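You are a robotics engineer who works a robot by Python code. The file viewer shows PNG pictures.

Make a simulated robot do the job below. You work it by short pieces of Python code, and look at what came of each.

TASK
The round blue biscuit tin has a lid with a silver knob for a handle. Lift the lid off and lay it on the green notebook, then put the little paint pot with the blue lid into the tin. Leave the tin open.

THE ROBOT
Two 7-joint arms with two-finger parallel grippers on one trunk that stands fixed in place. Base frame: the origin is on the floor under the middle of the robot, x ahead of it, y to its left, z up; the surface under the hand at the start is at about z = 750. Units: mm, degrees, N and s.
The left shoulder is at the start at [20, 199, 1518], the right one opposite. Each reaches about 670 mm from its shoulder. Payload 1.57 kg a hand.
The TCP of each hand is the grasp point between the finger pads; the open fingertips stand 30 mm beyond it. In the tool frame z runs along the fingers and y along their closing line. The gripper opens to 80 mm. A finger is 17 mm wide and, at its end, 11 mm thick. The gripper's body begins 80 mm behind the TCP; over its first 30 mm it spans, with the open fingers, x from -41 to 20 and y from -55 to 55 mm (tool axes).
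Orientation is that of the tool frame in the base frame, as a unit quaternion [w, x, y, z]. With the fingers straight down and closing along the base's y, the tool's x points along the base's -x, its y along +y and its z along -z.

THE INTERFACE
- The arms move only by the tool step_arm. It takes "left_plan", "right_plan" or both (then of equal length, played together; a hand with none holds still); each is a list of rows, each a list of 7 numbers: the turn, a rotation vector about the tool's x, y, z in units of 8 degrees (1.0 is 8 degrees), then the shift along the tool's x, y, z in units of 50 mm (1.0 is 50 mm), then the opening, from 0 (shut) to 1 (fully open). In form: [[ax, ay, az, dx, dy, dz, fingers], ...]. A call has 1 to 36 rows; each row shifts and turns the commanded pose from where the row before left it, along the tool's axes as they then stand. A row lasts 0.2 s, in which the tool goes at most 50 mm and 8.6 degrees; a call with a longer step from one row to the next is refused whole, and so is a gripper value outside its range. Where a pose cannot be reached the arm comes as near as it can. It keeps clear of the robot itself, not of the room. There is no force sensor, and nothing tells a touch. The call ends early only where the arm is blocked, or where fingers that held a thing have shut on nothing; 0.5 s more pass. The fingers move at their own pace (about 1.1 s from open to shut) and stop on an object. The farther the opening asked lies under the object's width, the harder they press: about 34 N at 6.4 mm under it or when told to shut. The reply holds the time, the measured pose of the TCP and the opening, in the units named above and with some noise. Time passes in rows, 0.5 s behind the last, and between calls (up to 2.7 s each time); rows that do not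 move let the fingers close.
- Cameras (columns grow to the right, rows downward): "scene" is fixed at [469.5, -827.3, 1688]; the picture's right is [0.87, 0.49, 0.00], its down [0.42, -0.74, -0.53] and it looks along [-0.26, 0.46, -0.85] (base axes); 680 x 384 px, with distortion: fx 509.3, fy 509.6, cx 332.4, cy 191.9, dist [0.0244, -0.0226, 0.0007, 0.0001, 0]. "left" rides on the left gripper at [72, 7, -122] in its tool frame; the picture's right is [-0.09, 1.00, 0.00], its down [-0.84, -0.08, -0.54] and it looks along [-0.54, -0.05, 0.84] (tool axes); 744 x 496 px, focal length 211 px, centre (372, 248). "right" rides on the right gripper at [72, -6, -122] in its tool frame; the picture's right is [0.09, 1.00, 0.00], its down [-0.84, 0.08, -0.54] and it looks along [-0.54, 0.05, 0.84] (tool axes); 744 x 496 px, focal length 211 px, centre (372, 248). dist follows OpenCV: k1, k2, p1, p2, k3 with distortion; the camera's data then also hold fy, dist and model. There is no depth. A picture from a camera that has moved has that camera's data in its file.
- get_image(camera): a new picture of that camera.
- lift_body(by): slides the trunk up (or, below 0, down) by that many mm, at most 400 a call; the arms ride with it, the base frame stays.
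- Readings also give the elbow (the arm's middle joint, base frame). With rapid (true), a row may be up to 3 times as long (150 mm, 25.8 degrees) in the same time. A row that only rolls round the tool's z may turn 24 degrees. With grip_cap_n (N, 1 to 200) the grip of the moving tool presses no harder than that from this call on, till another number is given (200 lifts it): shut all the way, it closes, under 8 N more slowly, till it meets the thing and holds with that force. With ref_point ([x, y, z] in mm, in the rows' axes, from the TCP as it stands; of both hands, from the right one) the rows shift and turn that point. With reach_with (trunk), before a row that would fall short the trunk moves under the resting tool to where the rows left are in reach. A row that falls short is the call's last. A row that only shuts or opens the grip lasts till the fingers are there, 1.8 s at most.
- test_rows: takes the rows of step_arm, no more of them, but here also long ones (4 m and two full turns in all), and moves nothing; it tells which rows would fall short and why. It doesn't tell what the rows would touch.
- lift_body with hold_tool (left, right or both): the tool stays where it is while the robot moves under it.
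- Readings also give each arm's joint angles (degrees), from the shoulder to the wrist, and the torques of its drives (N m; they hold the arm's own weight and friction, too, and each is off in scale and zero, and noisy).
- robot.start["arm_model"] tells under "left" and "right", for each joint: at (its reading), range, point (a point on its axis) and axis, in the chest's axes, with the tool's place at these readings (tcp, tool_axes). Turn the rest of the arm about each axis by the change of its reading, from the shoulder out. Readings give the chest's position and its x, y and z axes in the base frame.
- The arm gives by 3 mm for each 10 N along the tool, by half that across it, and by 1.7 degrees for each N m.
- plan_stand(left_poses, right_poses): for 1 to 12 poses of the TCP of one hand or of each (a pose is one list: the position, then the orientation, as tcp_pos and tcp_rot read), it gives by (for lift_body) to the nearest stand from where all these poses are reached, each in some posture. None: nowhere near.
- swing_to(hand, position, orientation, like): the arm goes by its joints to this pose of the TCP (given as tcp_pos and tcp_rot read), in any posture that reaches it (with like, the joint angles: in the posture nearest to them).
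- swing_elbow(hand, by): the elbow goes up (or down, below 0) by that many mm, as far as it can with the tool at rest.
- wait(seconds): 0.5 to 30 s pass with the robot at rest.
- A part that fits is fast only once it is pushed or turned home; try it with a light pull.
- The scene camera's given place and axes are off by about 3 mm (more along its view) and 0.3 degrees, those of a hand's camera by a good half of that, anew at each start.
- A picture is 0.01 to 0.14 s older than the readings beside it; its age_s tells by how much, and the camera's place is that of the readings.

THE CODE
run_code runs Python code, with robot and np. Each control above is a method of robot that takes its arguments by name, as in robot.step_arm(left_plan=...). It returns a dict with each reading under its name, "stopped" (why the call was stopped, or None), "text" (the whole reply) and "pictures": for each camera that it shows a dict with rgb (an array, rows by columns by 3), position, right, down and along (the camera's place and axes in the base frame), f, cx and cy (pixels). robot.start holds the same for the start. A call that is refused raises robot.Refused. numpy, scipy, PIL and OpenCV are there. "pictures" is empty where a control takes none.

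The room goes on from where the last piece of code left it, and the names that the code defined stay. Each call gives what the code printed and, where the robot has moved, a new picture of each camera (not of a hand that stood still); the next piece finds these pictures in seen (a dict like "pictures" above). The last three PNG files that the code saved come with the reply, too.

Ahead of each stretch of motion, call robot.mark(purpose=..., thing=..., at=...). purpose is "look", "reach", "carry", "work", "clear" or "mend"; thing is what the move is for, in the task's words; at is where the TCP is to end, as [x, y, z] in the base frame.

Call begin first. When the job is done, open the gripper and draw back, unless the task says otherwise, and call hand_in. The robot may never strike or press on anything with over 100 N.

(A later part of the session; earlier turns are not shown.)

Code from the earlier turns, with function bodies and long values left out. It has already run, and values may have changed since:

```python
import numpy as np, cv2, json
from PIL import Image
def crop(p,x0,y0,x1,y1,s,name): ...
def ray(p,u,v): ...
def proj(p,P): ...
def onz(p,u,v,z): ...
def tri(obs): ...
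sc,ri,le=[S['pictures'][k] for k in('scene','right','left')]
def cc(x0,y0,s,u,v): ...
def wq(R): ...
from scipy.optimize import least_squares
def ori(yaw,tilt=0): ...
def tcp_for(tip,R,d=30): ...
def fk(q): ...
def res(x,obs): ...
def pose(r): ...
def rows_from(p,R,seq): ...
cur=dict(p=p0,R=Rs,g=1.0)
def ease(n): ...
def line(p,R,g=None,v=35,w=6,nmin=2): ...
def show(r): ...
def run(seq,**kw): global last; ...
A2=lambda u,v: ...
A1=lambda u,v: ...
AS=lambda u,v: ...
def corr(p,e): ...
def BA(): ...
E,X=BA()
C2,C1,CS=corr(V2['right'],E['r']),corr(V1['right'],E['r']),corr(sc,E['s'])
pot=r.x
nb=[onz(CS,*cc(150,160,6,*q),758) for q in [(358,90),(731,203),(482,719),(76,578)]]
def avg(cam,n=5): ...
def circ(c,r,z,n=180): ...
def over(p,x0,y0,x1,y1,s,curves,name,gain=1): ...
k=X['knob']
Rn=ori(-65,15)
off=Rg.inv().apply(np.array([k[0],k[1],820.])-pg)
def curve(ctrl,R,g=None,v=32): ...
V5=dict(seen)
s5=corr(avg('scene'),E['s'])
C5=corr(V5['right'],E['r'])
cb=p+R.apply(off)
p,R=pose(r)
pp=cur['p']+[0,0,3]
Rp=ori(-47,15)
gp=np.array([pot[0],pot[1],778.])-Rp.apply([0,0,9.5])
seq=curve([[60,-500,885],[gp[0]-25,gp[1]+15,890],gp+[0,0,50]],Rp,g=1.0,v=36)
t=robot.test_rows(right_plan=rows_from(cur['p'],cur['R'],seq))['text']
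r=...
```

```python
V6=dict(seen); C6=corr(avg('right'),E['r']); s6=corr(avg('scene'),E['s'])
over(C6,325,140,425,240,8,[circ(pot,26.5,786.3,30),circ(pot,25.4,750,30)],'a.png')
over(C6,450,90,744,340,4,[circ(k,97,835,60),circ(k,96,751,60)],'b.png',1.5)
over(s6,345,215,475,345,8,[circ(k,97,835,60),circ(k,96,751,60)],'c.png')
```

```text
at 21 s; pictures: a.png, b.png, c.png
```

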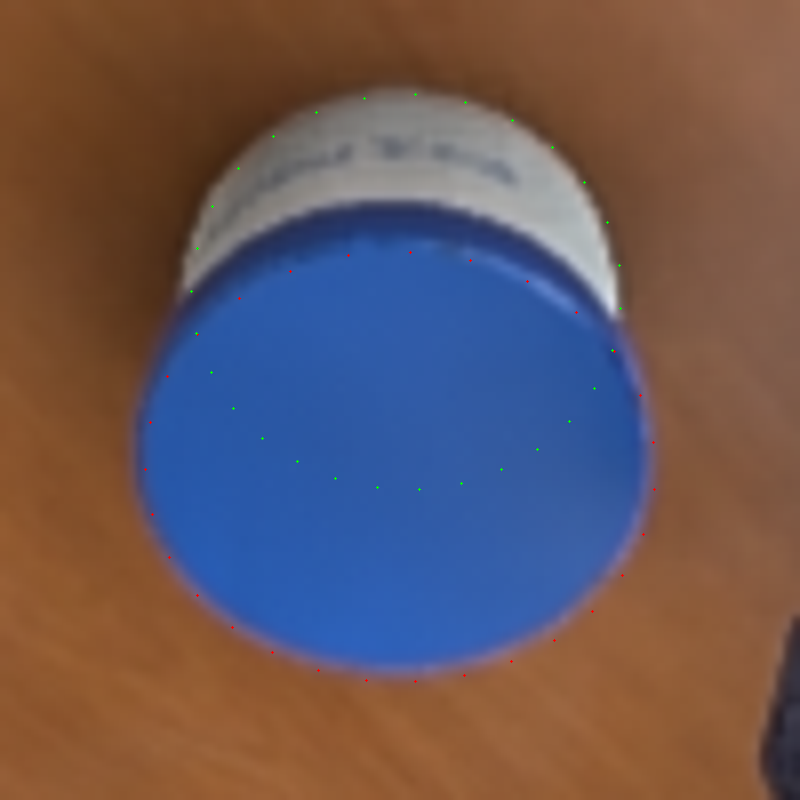

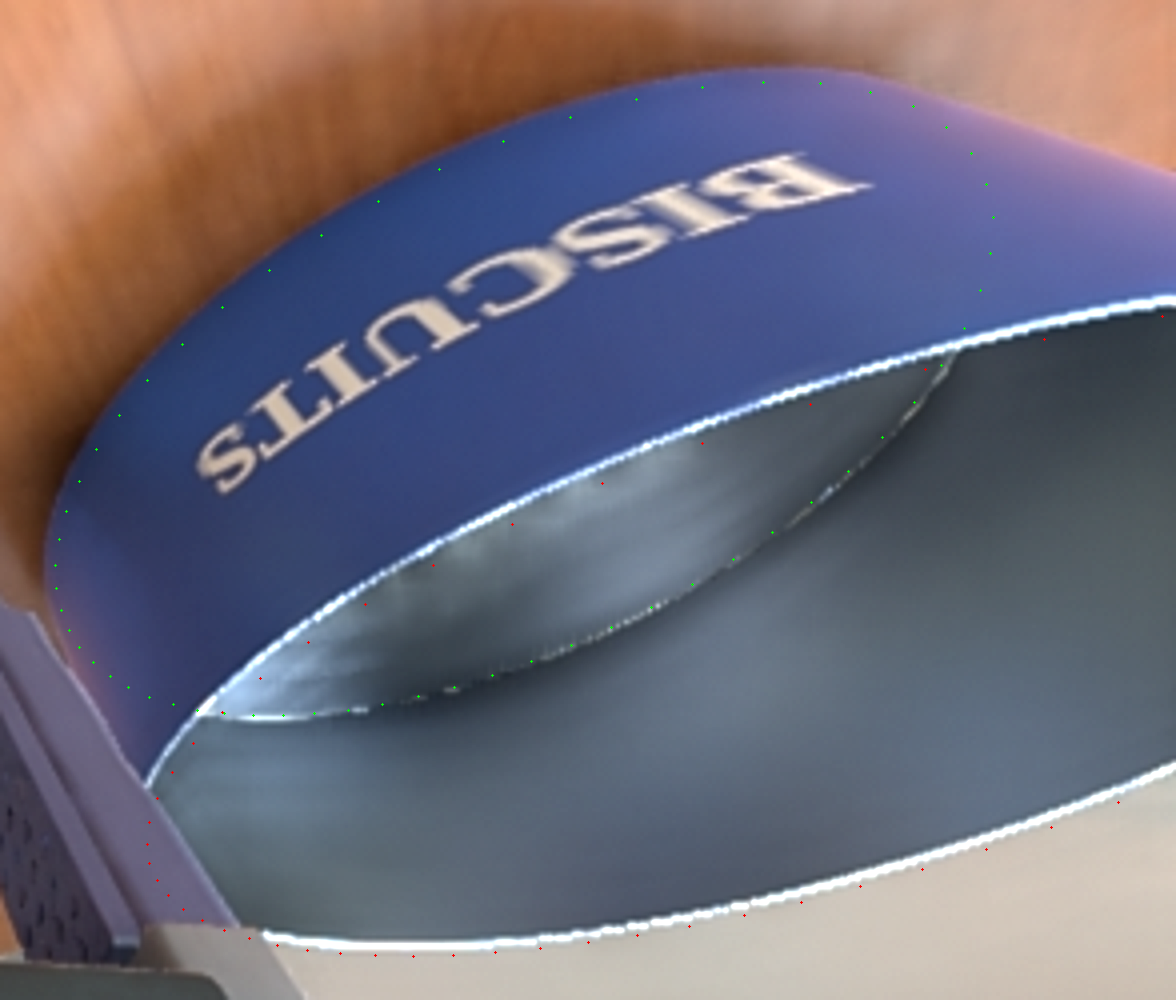

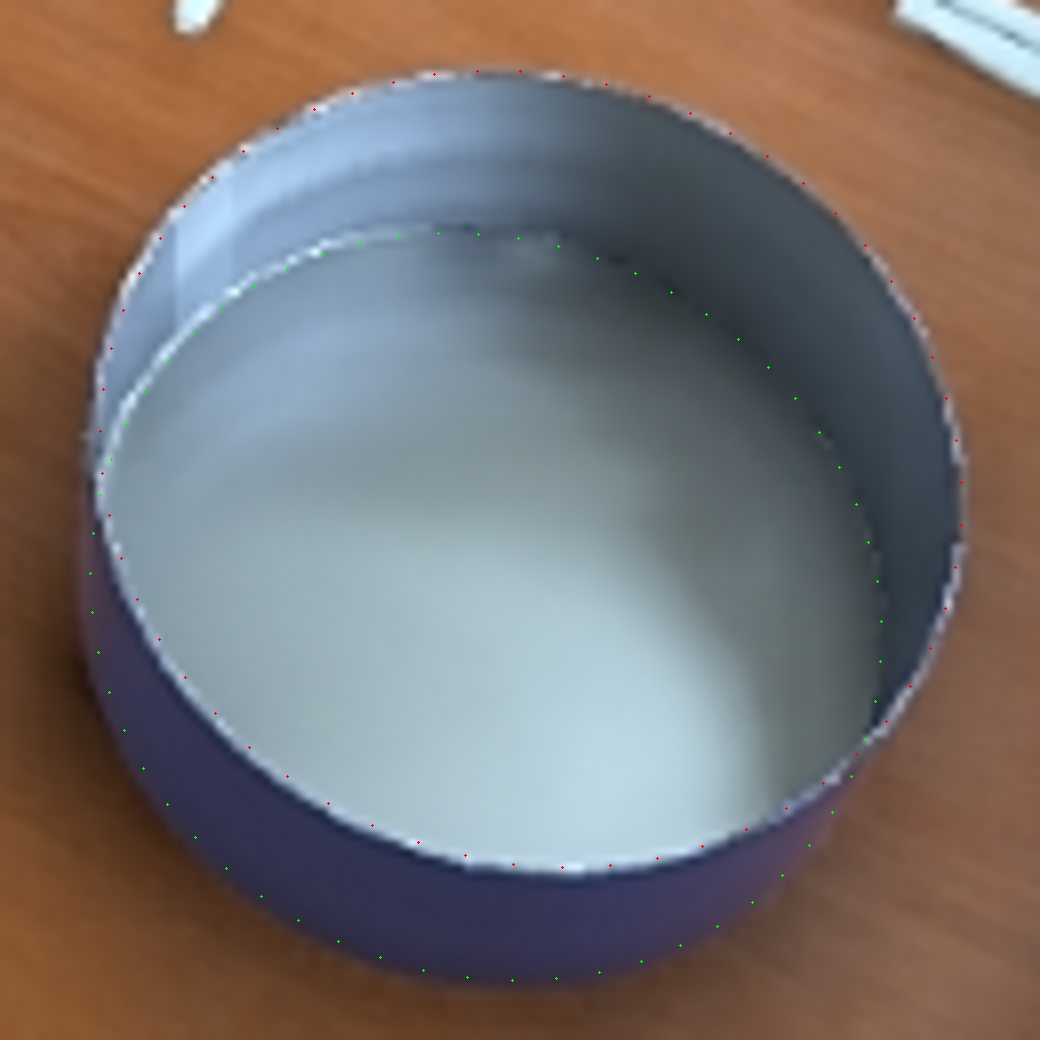

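```python
pc=onz(C6,*cc(325,140,8,394,470),786.3); print(pc)
cur['p']=pose(r)[0]
gp=np.array([248.4,-550.9,779.])-Rp.apply([0,0,9.5])
robot.mark(purpose='reach',thing='little paint pot with the blue lid',at=gp.tolist())
r=run(line(gp,Rp,v=17))
if r['stopped'] is None and np.linalg.norm(pose(r)[0]-gp)<3:
    r=run([(cur['p'],cur['R'],0.0)],grip_cap_n=20)
```

```text
[ 247.31946414 -549.58328201  786.3       ]
{'stopped': None, 't': 22.8, 'right_tcp_pos': [246.7, -548.9, 788.1], 'right_tcp_rot': [0.123, 0.397, 0.908, -0.052], 'right_width': 79.7, 'right_joint angles': [0.7, 42.9, 20.9, 57.8, 36.9, -65.0, 11.8], 'right_joint torques': [3.98, 8.27, 3.06, 2.38, 0.09, 0.29, 0.0], 'right_elbow': [44.9, -370.6, 1049.1], 'chest position': [1.0, -0.6, 1216.7], 'left_tcp_pos': [397.0, 295.9, 935.5]}
err [-0.   0.2 -0.1] [-0.13 -0.37 -0.21]
{'stopped': None, 't': 24.4, 'right_tcp_pos': [246.7, -549.0, 788.3], 'right_tcp_rot': [0.123, 0.397, 0.908, -0.052], 'right_width': 53.4, 'right_joint angles': [0.7, 42.9, 20.9, 57.8, 37.0, -65.0, 11.7], 'right_joint torques': [4.81, 8.21, 2.78, 2.41, -0.01, 0.21, 0.01], 'right_elbow': [46.7, -371.1, 1048.4], 'chest position': [1.0, -0.6, 1216.6], 'left_tcp_pos': [397.0, 295.8, 935.5]}
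err [-0.   0.1  0.1] [-0.13 -0.37 -0.21]
at 24 s; pictures: scene, right
```

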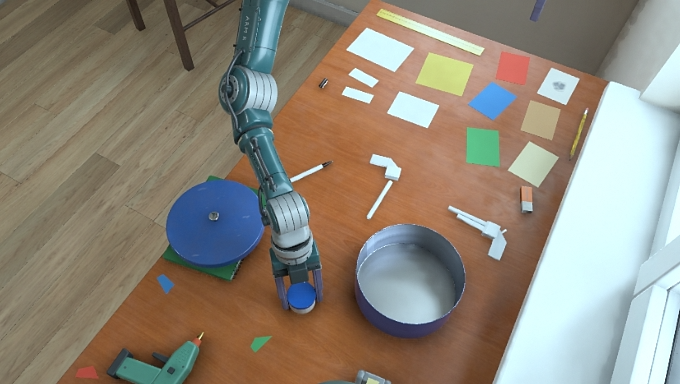

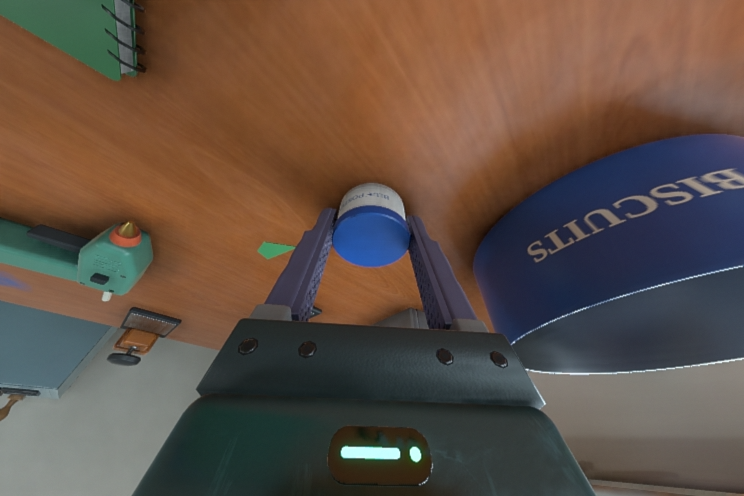

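```python
V7=dict(seen)
Rt=ori(-36,15)
tp=np.array([403.5,-430.,789.3])
s0=cur['p'].copy()
seq=curve([[s0[0],s0[1],920],[s0[0],s0[1],940],[tp[0],tp[1],940],[tp[0],tp[1],890],tp+[0,0,13]],Rt,v=30)
for q,_,_ in seq: print(q.round(), 'from rim',round(np.linalg.norm(q[:2]-k[:2])-97),'bottom over rim',round(q[2]-38-835))
t=robot.test_rows(right_plan=rows_from(cur['p'],cur['R'],seq+[(tp-[0,0,3],Rt,0)]))['text'];print(t)
ok=all(abs(np.linalg.norm(q[:2]-k[:2])-97)>60 or q[2]-38-835>15 for q,_,_ in seq)
if t.startswith('every') and ok:
    robot.mark(purpose='carry',thing='little paint pot with the blue lid, into the tin',at=tp.tolist())
    r=run(seq)
```

```text
[ 247. -549.  795.] from rim 104 bottom over rim -78
[ 247. -549.  807.] from rim 104 bottom over rim -66
[ 247. -549.  823.] from rim 103 bottom over rim -50
[ 248. -548.  842.] from rim 102 bottom over rim -31
[ 251. -546.  865.] from rim 99 bottom over rim -8
[ 259. -540.  888.] from rim 89 bottom over rim 15
[ 274. -529.  907.] from rim 70 bottom over rim 34
[ 294. -513.  917.] from rim 44 bottom over rim 44
[ 317. -496.  920.] from rim 15 bottom over rim 47
[ 340. -478.  918.] from rim -13 bottom over rim 45
[ 362. -462.  910.] from rim -40 bottom over rim 37
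[ 380. -448.  896.] from rim -63 bottom over rim 23
[ 393. -438.  877.] from rim -80 bottom over rim 4
[ 400. -433.  856.] from rim -88 bottom over rim -17
[ 403. -431.  837.] from rim -91 bottom over rim -36
[ 403. -430.  821.] from rim -92 bottom over rim -52
[ 403. -430.  809.] from rim -92 bottom over rim -64
[ 404. -430.  802.] from rim -92 bottom over rim -71
every row is in reach
{'stopped': 'stopped in row 7 (right hand): the held thing left the tool; the commanded pose is now the measured one', 't': 26.2, 'right_tcp_pos': [267.2, -534.3, 902.6], 'right_tcp_rot': [0.122, 0.369, 0.92, -0.049], 'right_width': 41.9, 'right_joint angles': [-4.1, 51.1, 27.1, 82.7, 42.4, -87.9, 20.1], 'right_joint torques': [4.4, 7.72, 4.05, 2.26, -0.06, 0.28, 0.04], 'right_elbow': [34.0, -392.0, 1074.5], 'chest position': [1.0, -0.6, 1216.6], 'left_tcp_pos': [397.1, 295.8, 935.5]}
err [-136.3 -104.3  100.3] [-0.08 -0.08 -7.71]
at 26 s; pictures: scene, right
```

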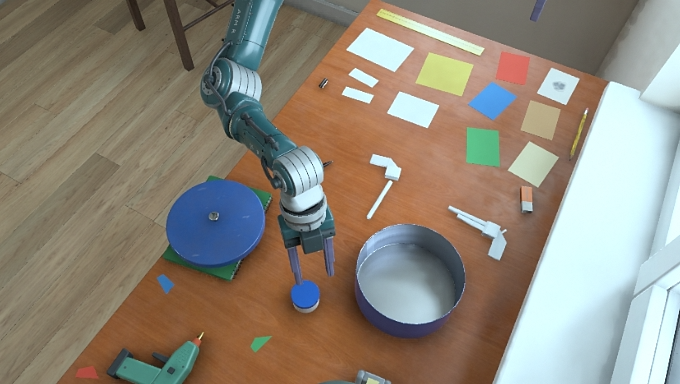

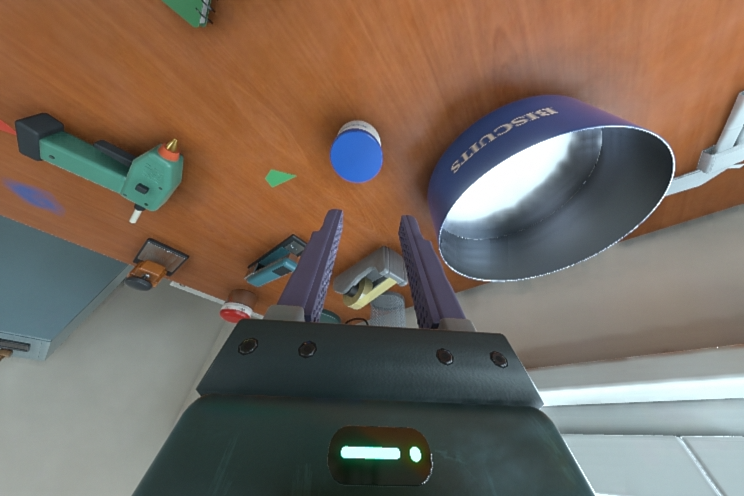

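```python
V8=dict(seen); print(r['text'])
C8=corr(avg('right'),E['r']); s8=corr(avg('scene'),E['s'])
over(C8,310,105,410,195,9,[circ(pot,26.5,786.3,30),circ(pot,25.4,750,30)],'a.png')
over(s8,275,265,335,325,12,[circ(pot,26.5,786.3,30),circ(pot,25.4,750,30)],'b.png')
C7=corr(V7['right'],E['r'])
fing=[gp+Rp.apply([x,y,z]) for x in(-8.5,8.5) for y in(-26.7,26.7) for z in range(-10,31,4)]
over(C7,310,170,440,290,8,[circ([248.4,-550.9],26.5,786.3,30),np.array(fing)],'c.png',1.4)
```

```text
t: 26.2
left_tcp_pos: [397.1, 295.8, 935.5]
left_tcp_rot: [0.0, 0.0, 1.0, 0.0]
left_width: 80.0
left_joint angles: [62.5, 47.4, -61.7, 75.6, 70.5, -92.3, 23.2]
left_joint torques: [6.48, 2.59, 4.76, 1.2, 0.04, -0.03, -0.03]
left_elbow: [183.5, 360.5, 1145.7]
right_tcp_pos: [267.2, -534.3, 902.6]
right_tcp_rot: [0.122, 0.369, 0.92, -0.049]
right_width: 41.9
right_joint angles: [-4.1, 51.1, 27.1, 82.7, 42.4, -87.9, 20.1]
right_joint torques: [4.4, 7.72, 4.05, 2.26, -0.06, 0.28, 0.04]
right_elbow: [34.0, -392.0, 1074.5]
right joints allow a turn about the tool's z of: [230.0, -210.0]
trunk travel left (down, up): [-593.0, 647.0]
chest position: [1.0, -0.6, 1216.6]
chest axes: [[1.0, 0.0, 0.0001], [0.0, 1.0, 0.0], [-0.0001, 0.0, 1.0]]
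stopped in row 7 (right hand): the held thing left the tool; the commanded pose is now the measured one
at 28 s; pictures: a.png, b.png, c.png
```

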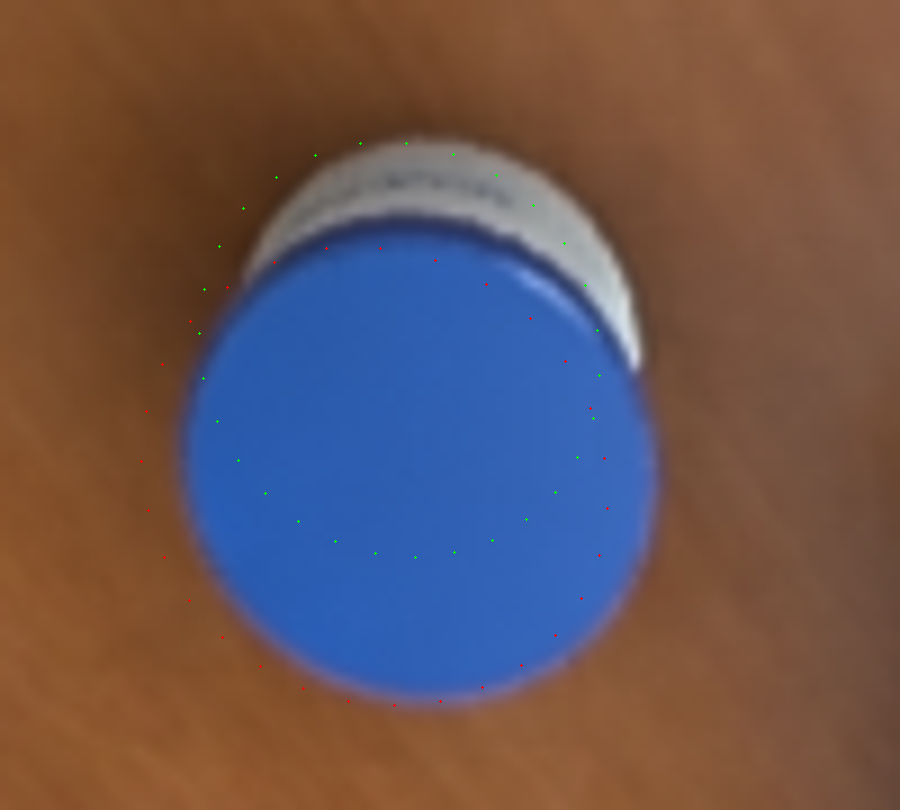

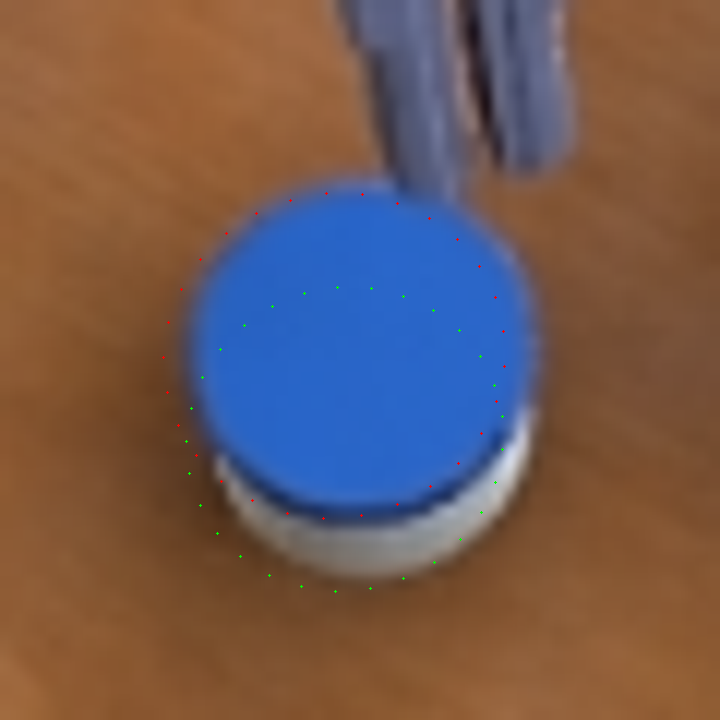

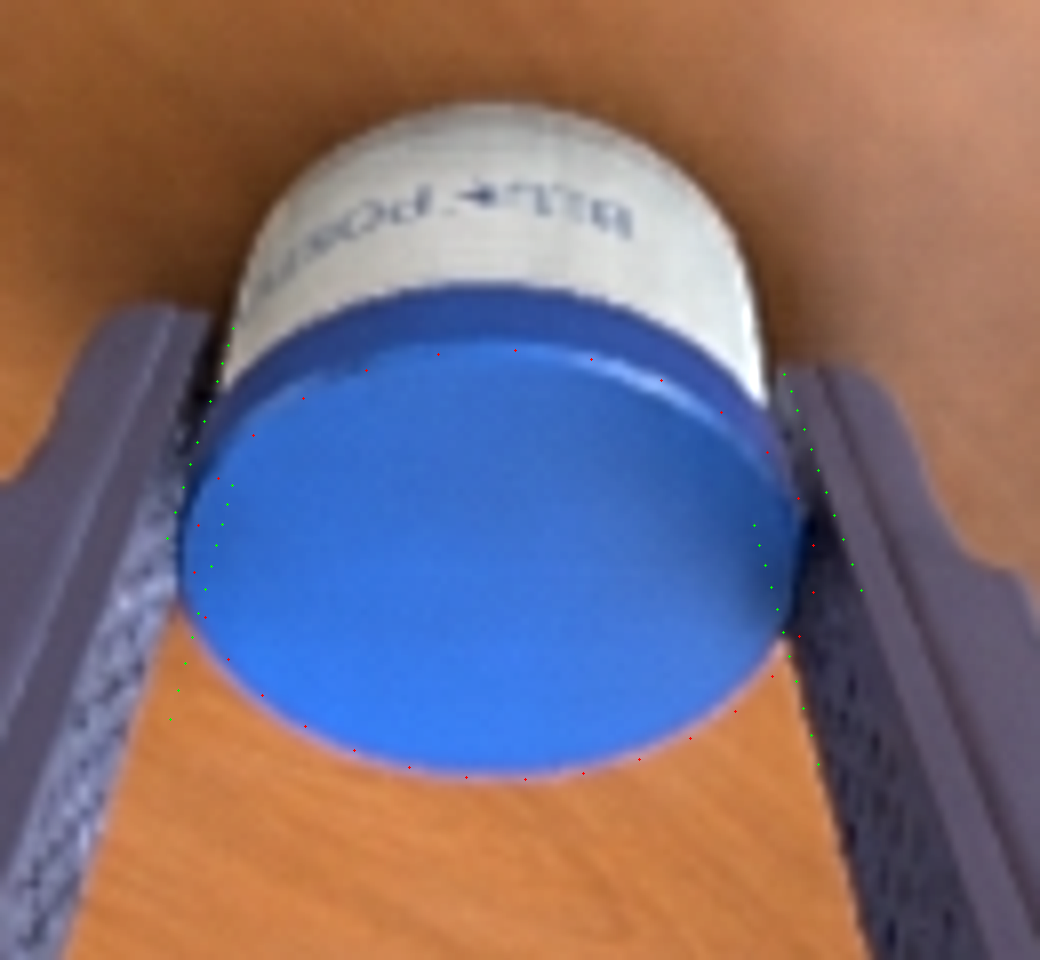

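```python
obs=[(C8,[cc(310,105,9,*q) for q in [(184,450),(657,485),(425,708),(410,236),(255,625),(590,645),(560,295)]])]
f=least_squares(lambda x:res([x[0],x[1],786.3,x[2]],obs),[250,-548,27]);print(f.x,f.fun.round(1))
print(onz(s8,*cc(275,265,12,362,346),786.3))
pc=np.array([f.x[0],f.x[1],779.])
p,R=pose(r); cur.update(p=p,R=R)
Rp=ori(-44,15)
gp=pc-Rp.apply([0,0,8]); print(gp)
robot.mark(purpose='mend',thing='little paint pot with the blue lid',at=gp.tolist())
seq=curve([[gp[0],gp[1],870],[gp[0],gp[1],850],gp],Rp,g=1.0,v=13)
print(np.round([s[0] for s in seq]))
r=run(seq,grip_cap_n=200)
if r['stopped'] is None and np.linalg.norm(pose(r)[0]-gp)<3:
    r=run([(cur['p'],cur['R'],0.0)],grip_cap_n=200)
```

```text
[ 252.52605573 -546.48511116   26.89242458] [ 0.  -0.   0.3  0.3 -0.3 -0.1 -0.2]
[ 252.77450253 -547.78950129  786.3       ]
[ 251.03662501 -545.04678463  786.72740661]
[[ 266. -535.  900.]
 [ 263. -537.  894.]
 [ 260. -539.  886.]
 [ 257. -541.  877.]
 [ 254. -543.  865.]
 [ 253. -544.  853.]
 [ 252. -545.  840.]
 [ 251. -545.  827.]
 [ 251. -545.  816.]
 [ 251. -545.  805.]
 [ 251. -545.  796.]
 [ 251. -545.  790.]
 [ 251. -545.  787.]]
{'stopped': None, 't': 30.7, 'right_tcp_pos': [248.5, -545.2, 784.1], 'right_tcp_rot': [0.121, 0.371, 0.919, -0.049], 'right_width': 80.0, 'right_joint angles': [1.6, 42.8, 19.7, 56.5, 37.7, -64.0, 8.4], 'right_joint torques': [4.25, 7.66, 2.68, 2.76, 0.01, 0.24, 0.07], 'right_elbow': [49.1, -368.3, 1049.9], 'chest position': [1.0, -0.6, 1216.7], 'left_tcp_pos': [397.0, 295.9, 935.5]}
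err [-2.5 -0.2 -2.6] [-0.02  0.01  0.03]
at 31 s; pictures: scene, right
```

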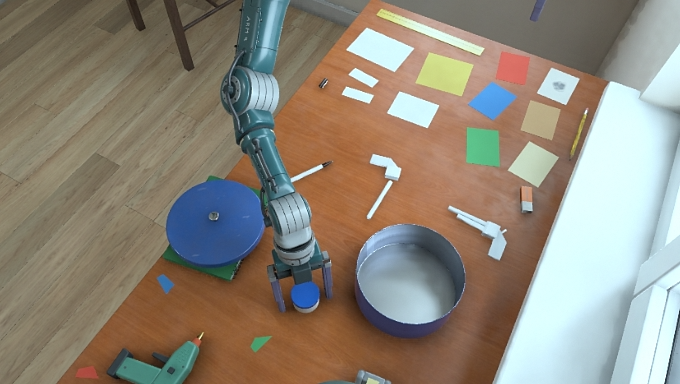

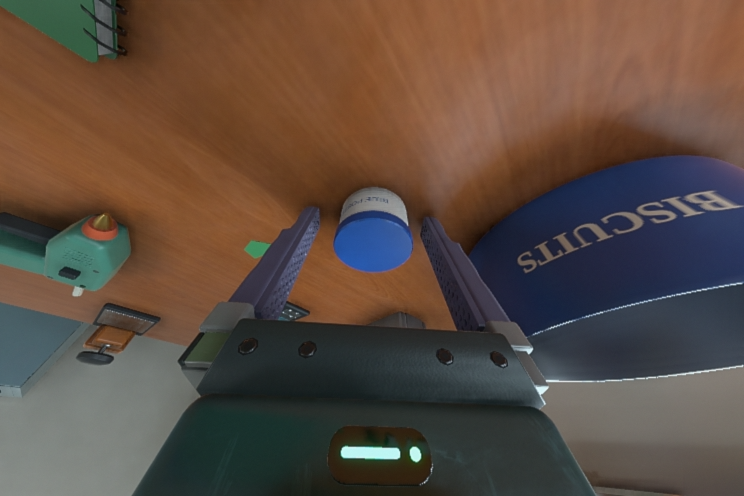

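```python
cur['p']=pose(r)[0]
q=cur['p']+[2.3,0,1.5]
r=run([(q,Rp,0.8),(q,Rp,0.0),(q,Rp,0.0)],grip_cap_n=200)
pg2=pose(r)[0]
G0=robot.get_image(camera='right')['pictures']['right']
if 49<r['right_width']<56:
    robot.mark(purpose='carry',thing='little paint pot with the blue lid, into the tin',at=tp.tolist())
    r=run([(q+[0,0,h],Rp,0.0) for h in (3,8,15,22,27)])
    G1=robot.get_image(camera='right')['pictures']['right']
    Image.fromarray(np.hstack([G0['rgb'][170:290,310:440],G1['rgb'][170:290,310:440]])).resize((1300,600),Image.BICUBIC).save('a.png')
```

```text
{'stopped': None, 't': 32.0, 'right_tcp_pos': [253.4, -544.8, 786.3], 'right_tcp_rot': [0.122, 0.371, 0.919, -0.049], 'right_width': 52.4, 'right_joint angles': [2.1, 42.9, 19.4, 56.7, 37.6, -64.5, 8.8], 'right_joint torques': [4.91, 8.08, 2.77, 2.37, 0.04, 0.24, 0.04], 'right_elbow': [48.8, -365.5, 1049.2], 'chest position': [1.0, -0.6, 1216.7], 'left_tcp_pos': [397.0, 295.8, 935.5]}
err [2.6 0.4 0.7] [-0.06 -0.1   0.04]
{'stopped': None, 't': 33.5, 'right_tcp_pos': [254.7, -542.7, 814.5], 'right_tcp_rot': [0.122, 0.371, 0.919, -0.049], 'right_width': 52.4, 'right_joint angles': [-1.9, 44.6, 22.1, 65.8, 38.5, -70.8, 12.4], 'right_joint torques': [4.29, 8.92, 3.56, 2.7, 0.05, 0.19, 0.04], 'right_elbow': [38.1, -373.0, 1057.8], 'chest position': [1.0, -0.5, 1216.6], 'left_tcp_pos': [397.0, 295.9, 935.5]}
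err [3.9 2.5 1.9] [-0.06 -0.1   0.04]
at 34 s; pictures: scene, right, a.png
```

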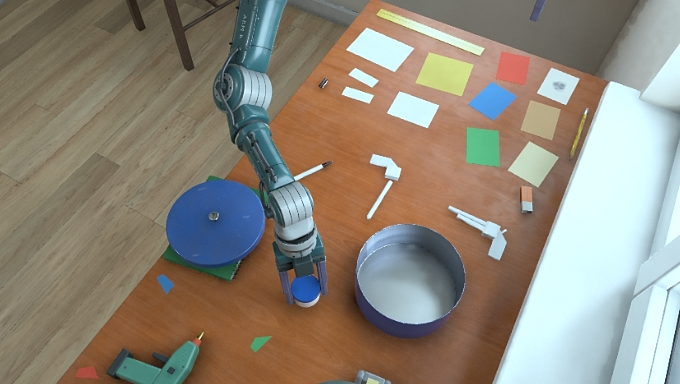

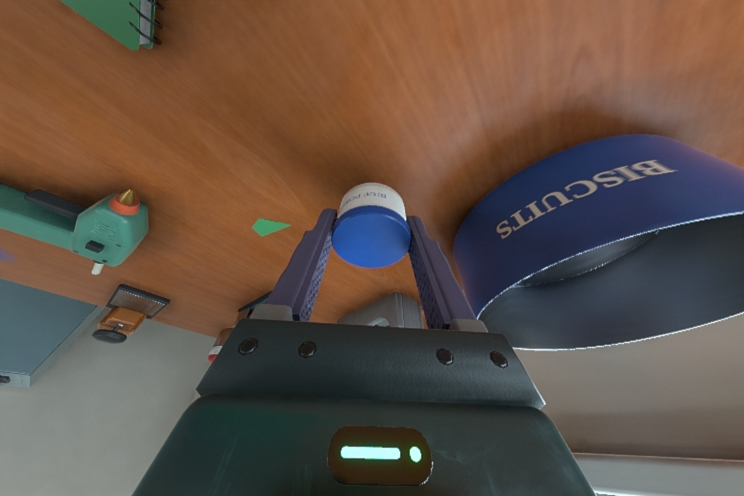

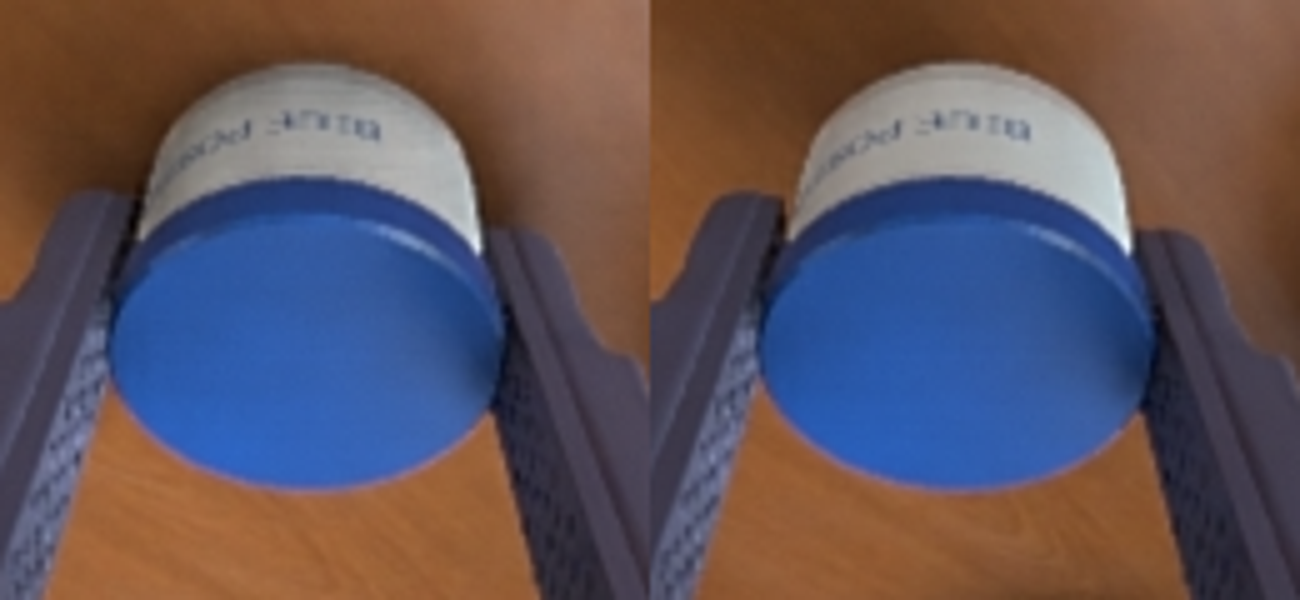

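```python
cur['p']=pose(r)[0]; s0=cur['p'].copy()
tp=np.array([403.5,-430.,787.5])
seq=curve([[s0[0],s0[1],900],[s0[0],s0[1],925],[tp[0],tp[1],930],[tp[0],tp[1],885],tp+[0,0,13]],Rt,v=22)
t=robot.test_rows(right_plan=rows_from(cur['p'],cur['R'],seq+[(tp-[0,0,3],Rt,0)]))['text'];print(t)
cl=min(q[2]-37-835 for q,_,_ in seq if abs(np.linalg.norm(q[:2]-k[:2])-97)<60);print(cl,len(seq))
if t.startswith('every') and cl>12:
    robot.mark(purpose='carry',thing='little paint pot with the blue lid, into the tin',at=tp.tolist())
    r=run(seq)
```

```text
every row is in reach
23.227884324632782 21
{'stopped': None, 't': 38.2, 'right_tcp_pos': [402.2, -431.7, 798.7], 'right_tcp_rot': [0.124, 0.307, 0.943, -0.04], 'right_width': 52.4, 'right_joint angles': [35.2, 31.3, -8.0, 41.8, 25.8, -65.5, 19.2], 'right_joint torques': [10.13, 4.44, 1.73, 3.18, -0.05, 0.2, 0.05], 'right_elbow': [160.6, -318.9, 1065.8], 'chest position': [0.9, -0.5, 1216.7], 'left_tcp_pos': [396.9, 295.9, 935.5]}
err [-1.3 -1.7 -1.8] [ 0.05  0.   -0.06]
at 38 s; pictures: scene, right
```

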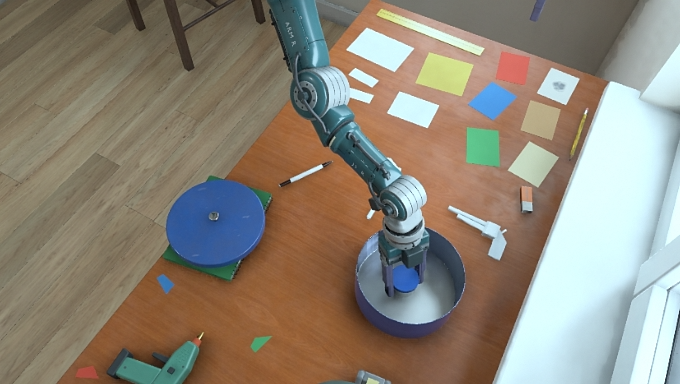

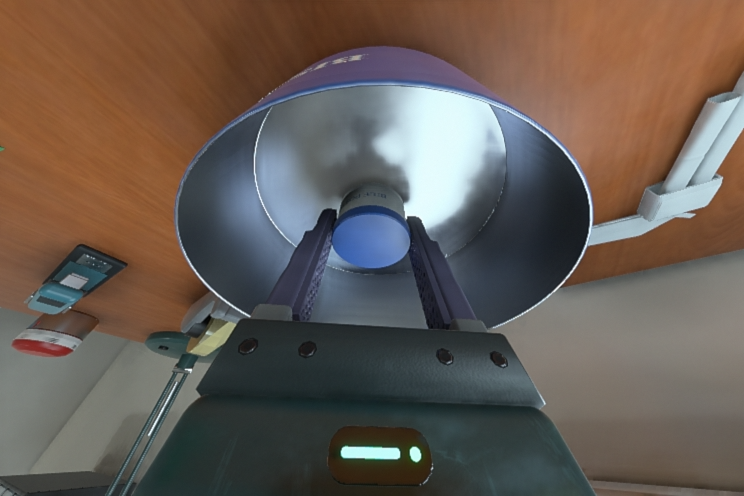

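```python
cur['p']=pose(r)[0]
r=run(line(cur['p']+[0,0,-12.2],Rt,v=4))
```

```text
{'stopped': None, 't': 39.4, 'right_tcp_pos': [403.7, -432.0, 791.1], 'right_tcp_rot': [0.125, 0.307, 0.943, -0.041], 'right_width': 52.4, 'right_joint angles': [37.4, 30.3, -8.4, 35.7, 25.4, -61.7, 17.5], 'right_joint torques': [8.21, 2.32, 0.78, 1.27, 0.05, 0.26, -0.01], 'right_elbow': [167.9, -313.4, 1070.4], 'chest position': [1.2, -0.9, 1216.8], 'left_tcp_pos': [397.3, 295.4, 935.5]}
err [ 1.5 -0.3  4.6] [-0.09 -0.07 -0.07]
at 39 s; pictures: scene, right
```

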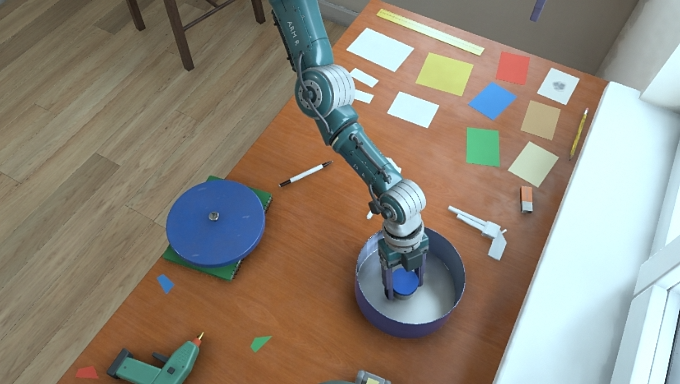

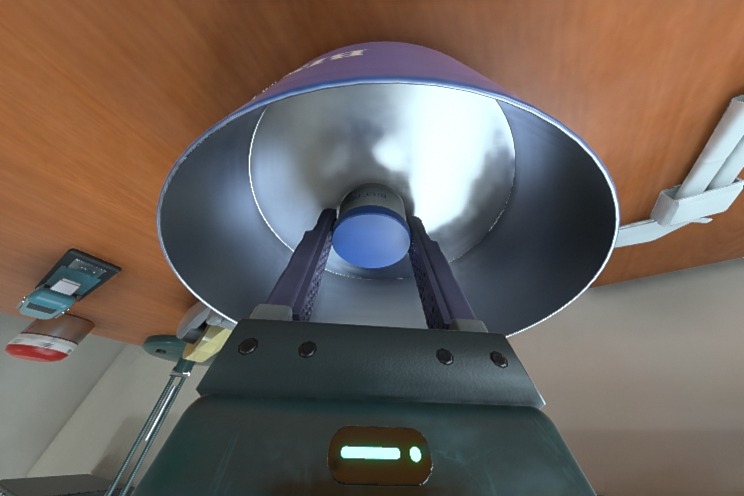

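```python
pp=cur['p']+[0,0,4]
end=np.array([365,-400,975.])
seq=[(pp,Rt,1.0)]*4
keep=dict(cur); cur.update(p=pp,g=1.0)
seq=seq+curve([pp+[0,0,90],pp+[-5,4,140],end],Rt,v=32); cur.update(keep)
t=robot.test_rows(right_plan=rows_from(cur['p'],cur['R'],seq))['text'];print(t)
if t.startswith('every'):
    robot.mark(purpose='clear',thing='little paint pot with the blue lid',at=end.tolist())
    r=run(seq)
    F=avg('scene')
    Image.fromarray(np.vstack([sc['rgb'][130:384,60:560],F['rgb'][130:384,60:560]])).resize((1250,1270),Image.BICUBIC).save('a.png')
```

```text
every row is in reach
{'stopped': None, 't': 42.4, 'right_tcp_pos': [364.5, -398.4, 976.6], 'right_tcp_rot': [0.126, 0.307, 0.943, -0.041], 'right_width': 79.8, 'right_joint angles': [27.4, 46.1, -1.8, 96.7, 38.5, -109.0, 38.5], 'right_joint torques': [9.36, 5.44, 3.32, 1.81, -0.01, 0.14, 0.0], 'right_elbow': [121.9, -369.0, 1080.8], 'chest position': [1.0, -0.6, 1216.3], 'left_tcp_pos': [396.9, 295.7, 935.3]}
err [-0.5  1.6  1.6] [-0.13 -0.18 -0.07]
at 42 s; pictures: scene, right, a.png
```

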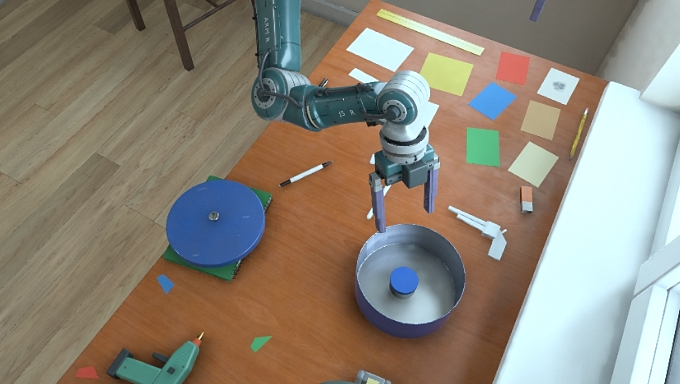

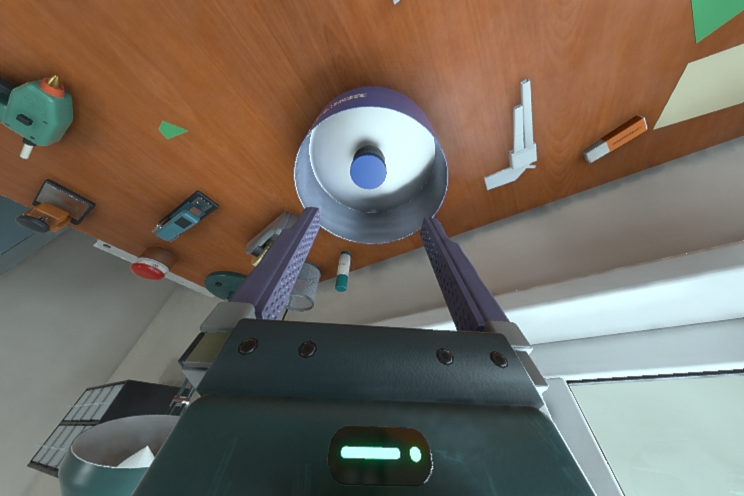

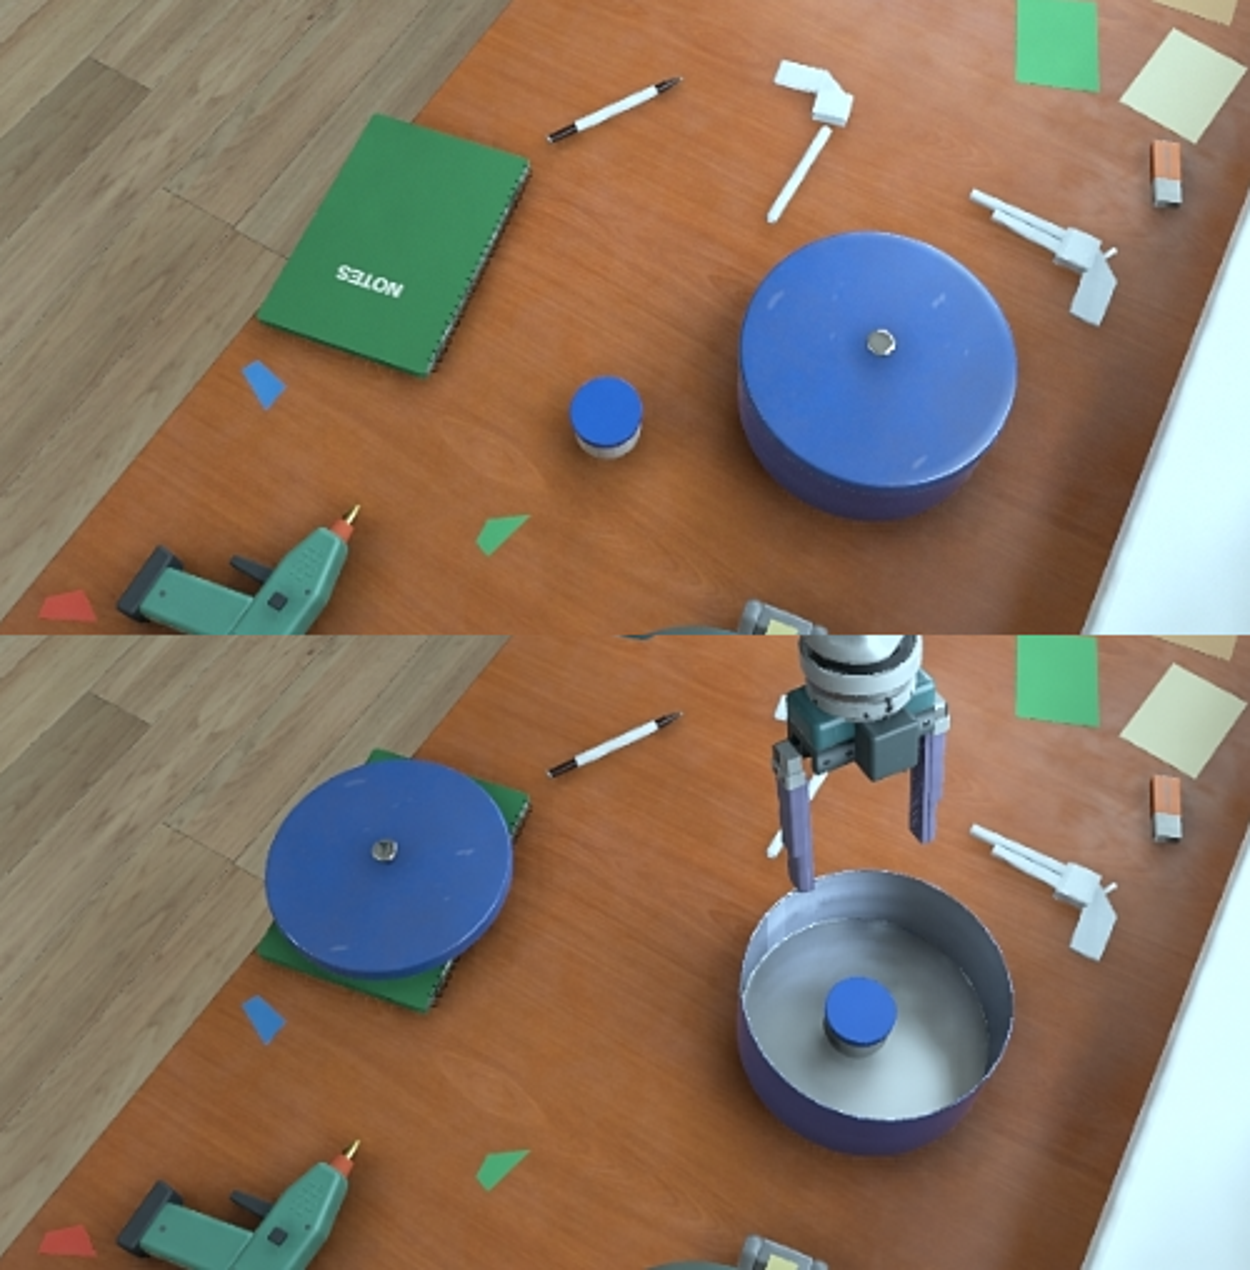

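Request:
hand_in()

```text
Handed in.
```

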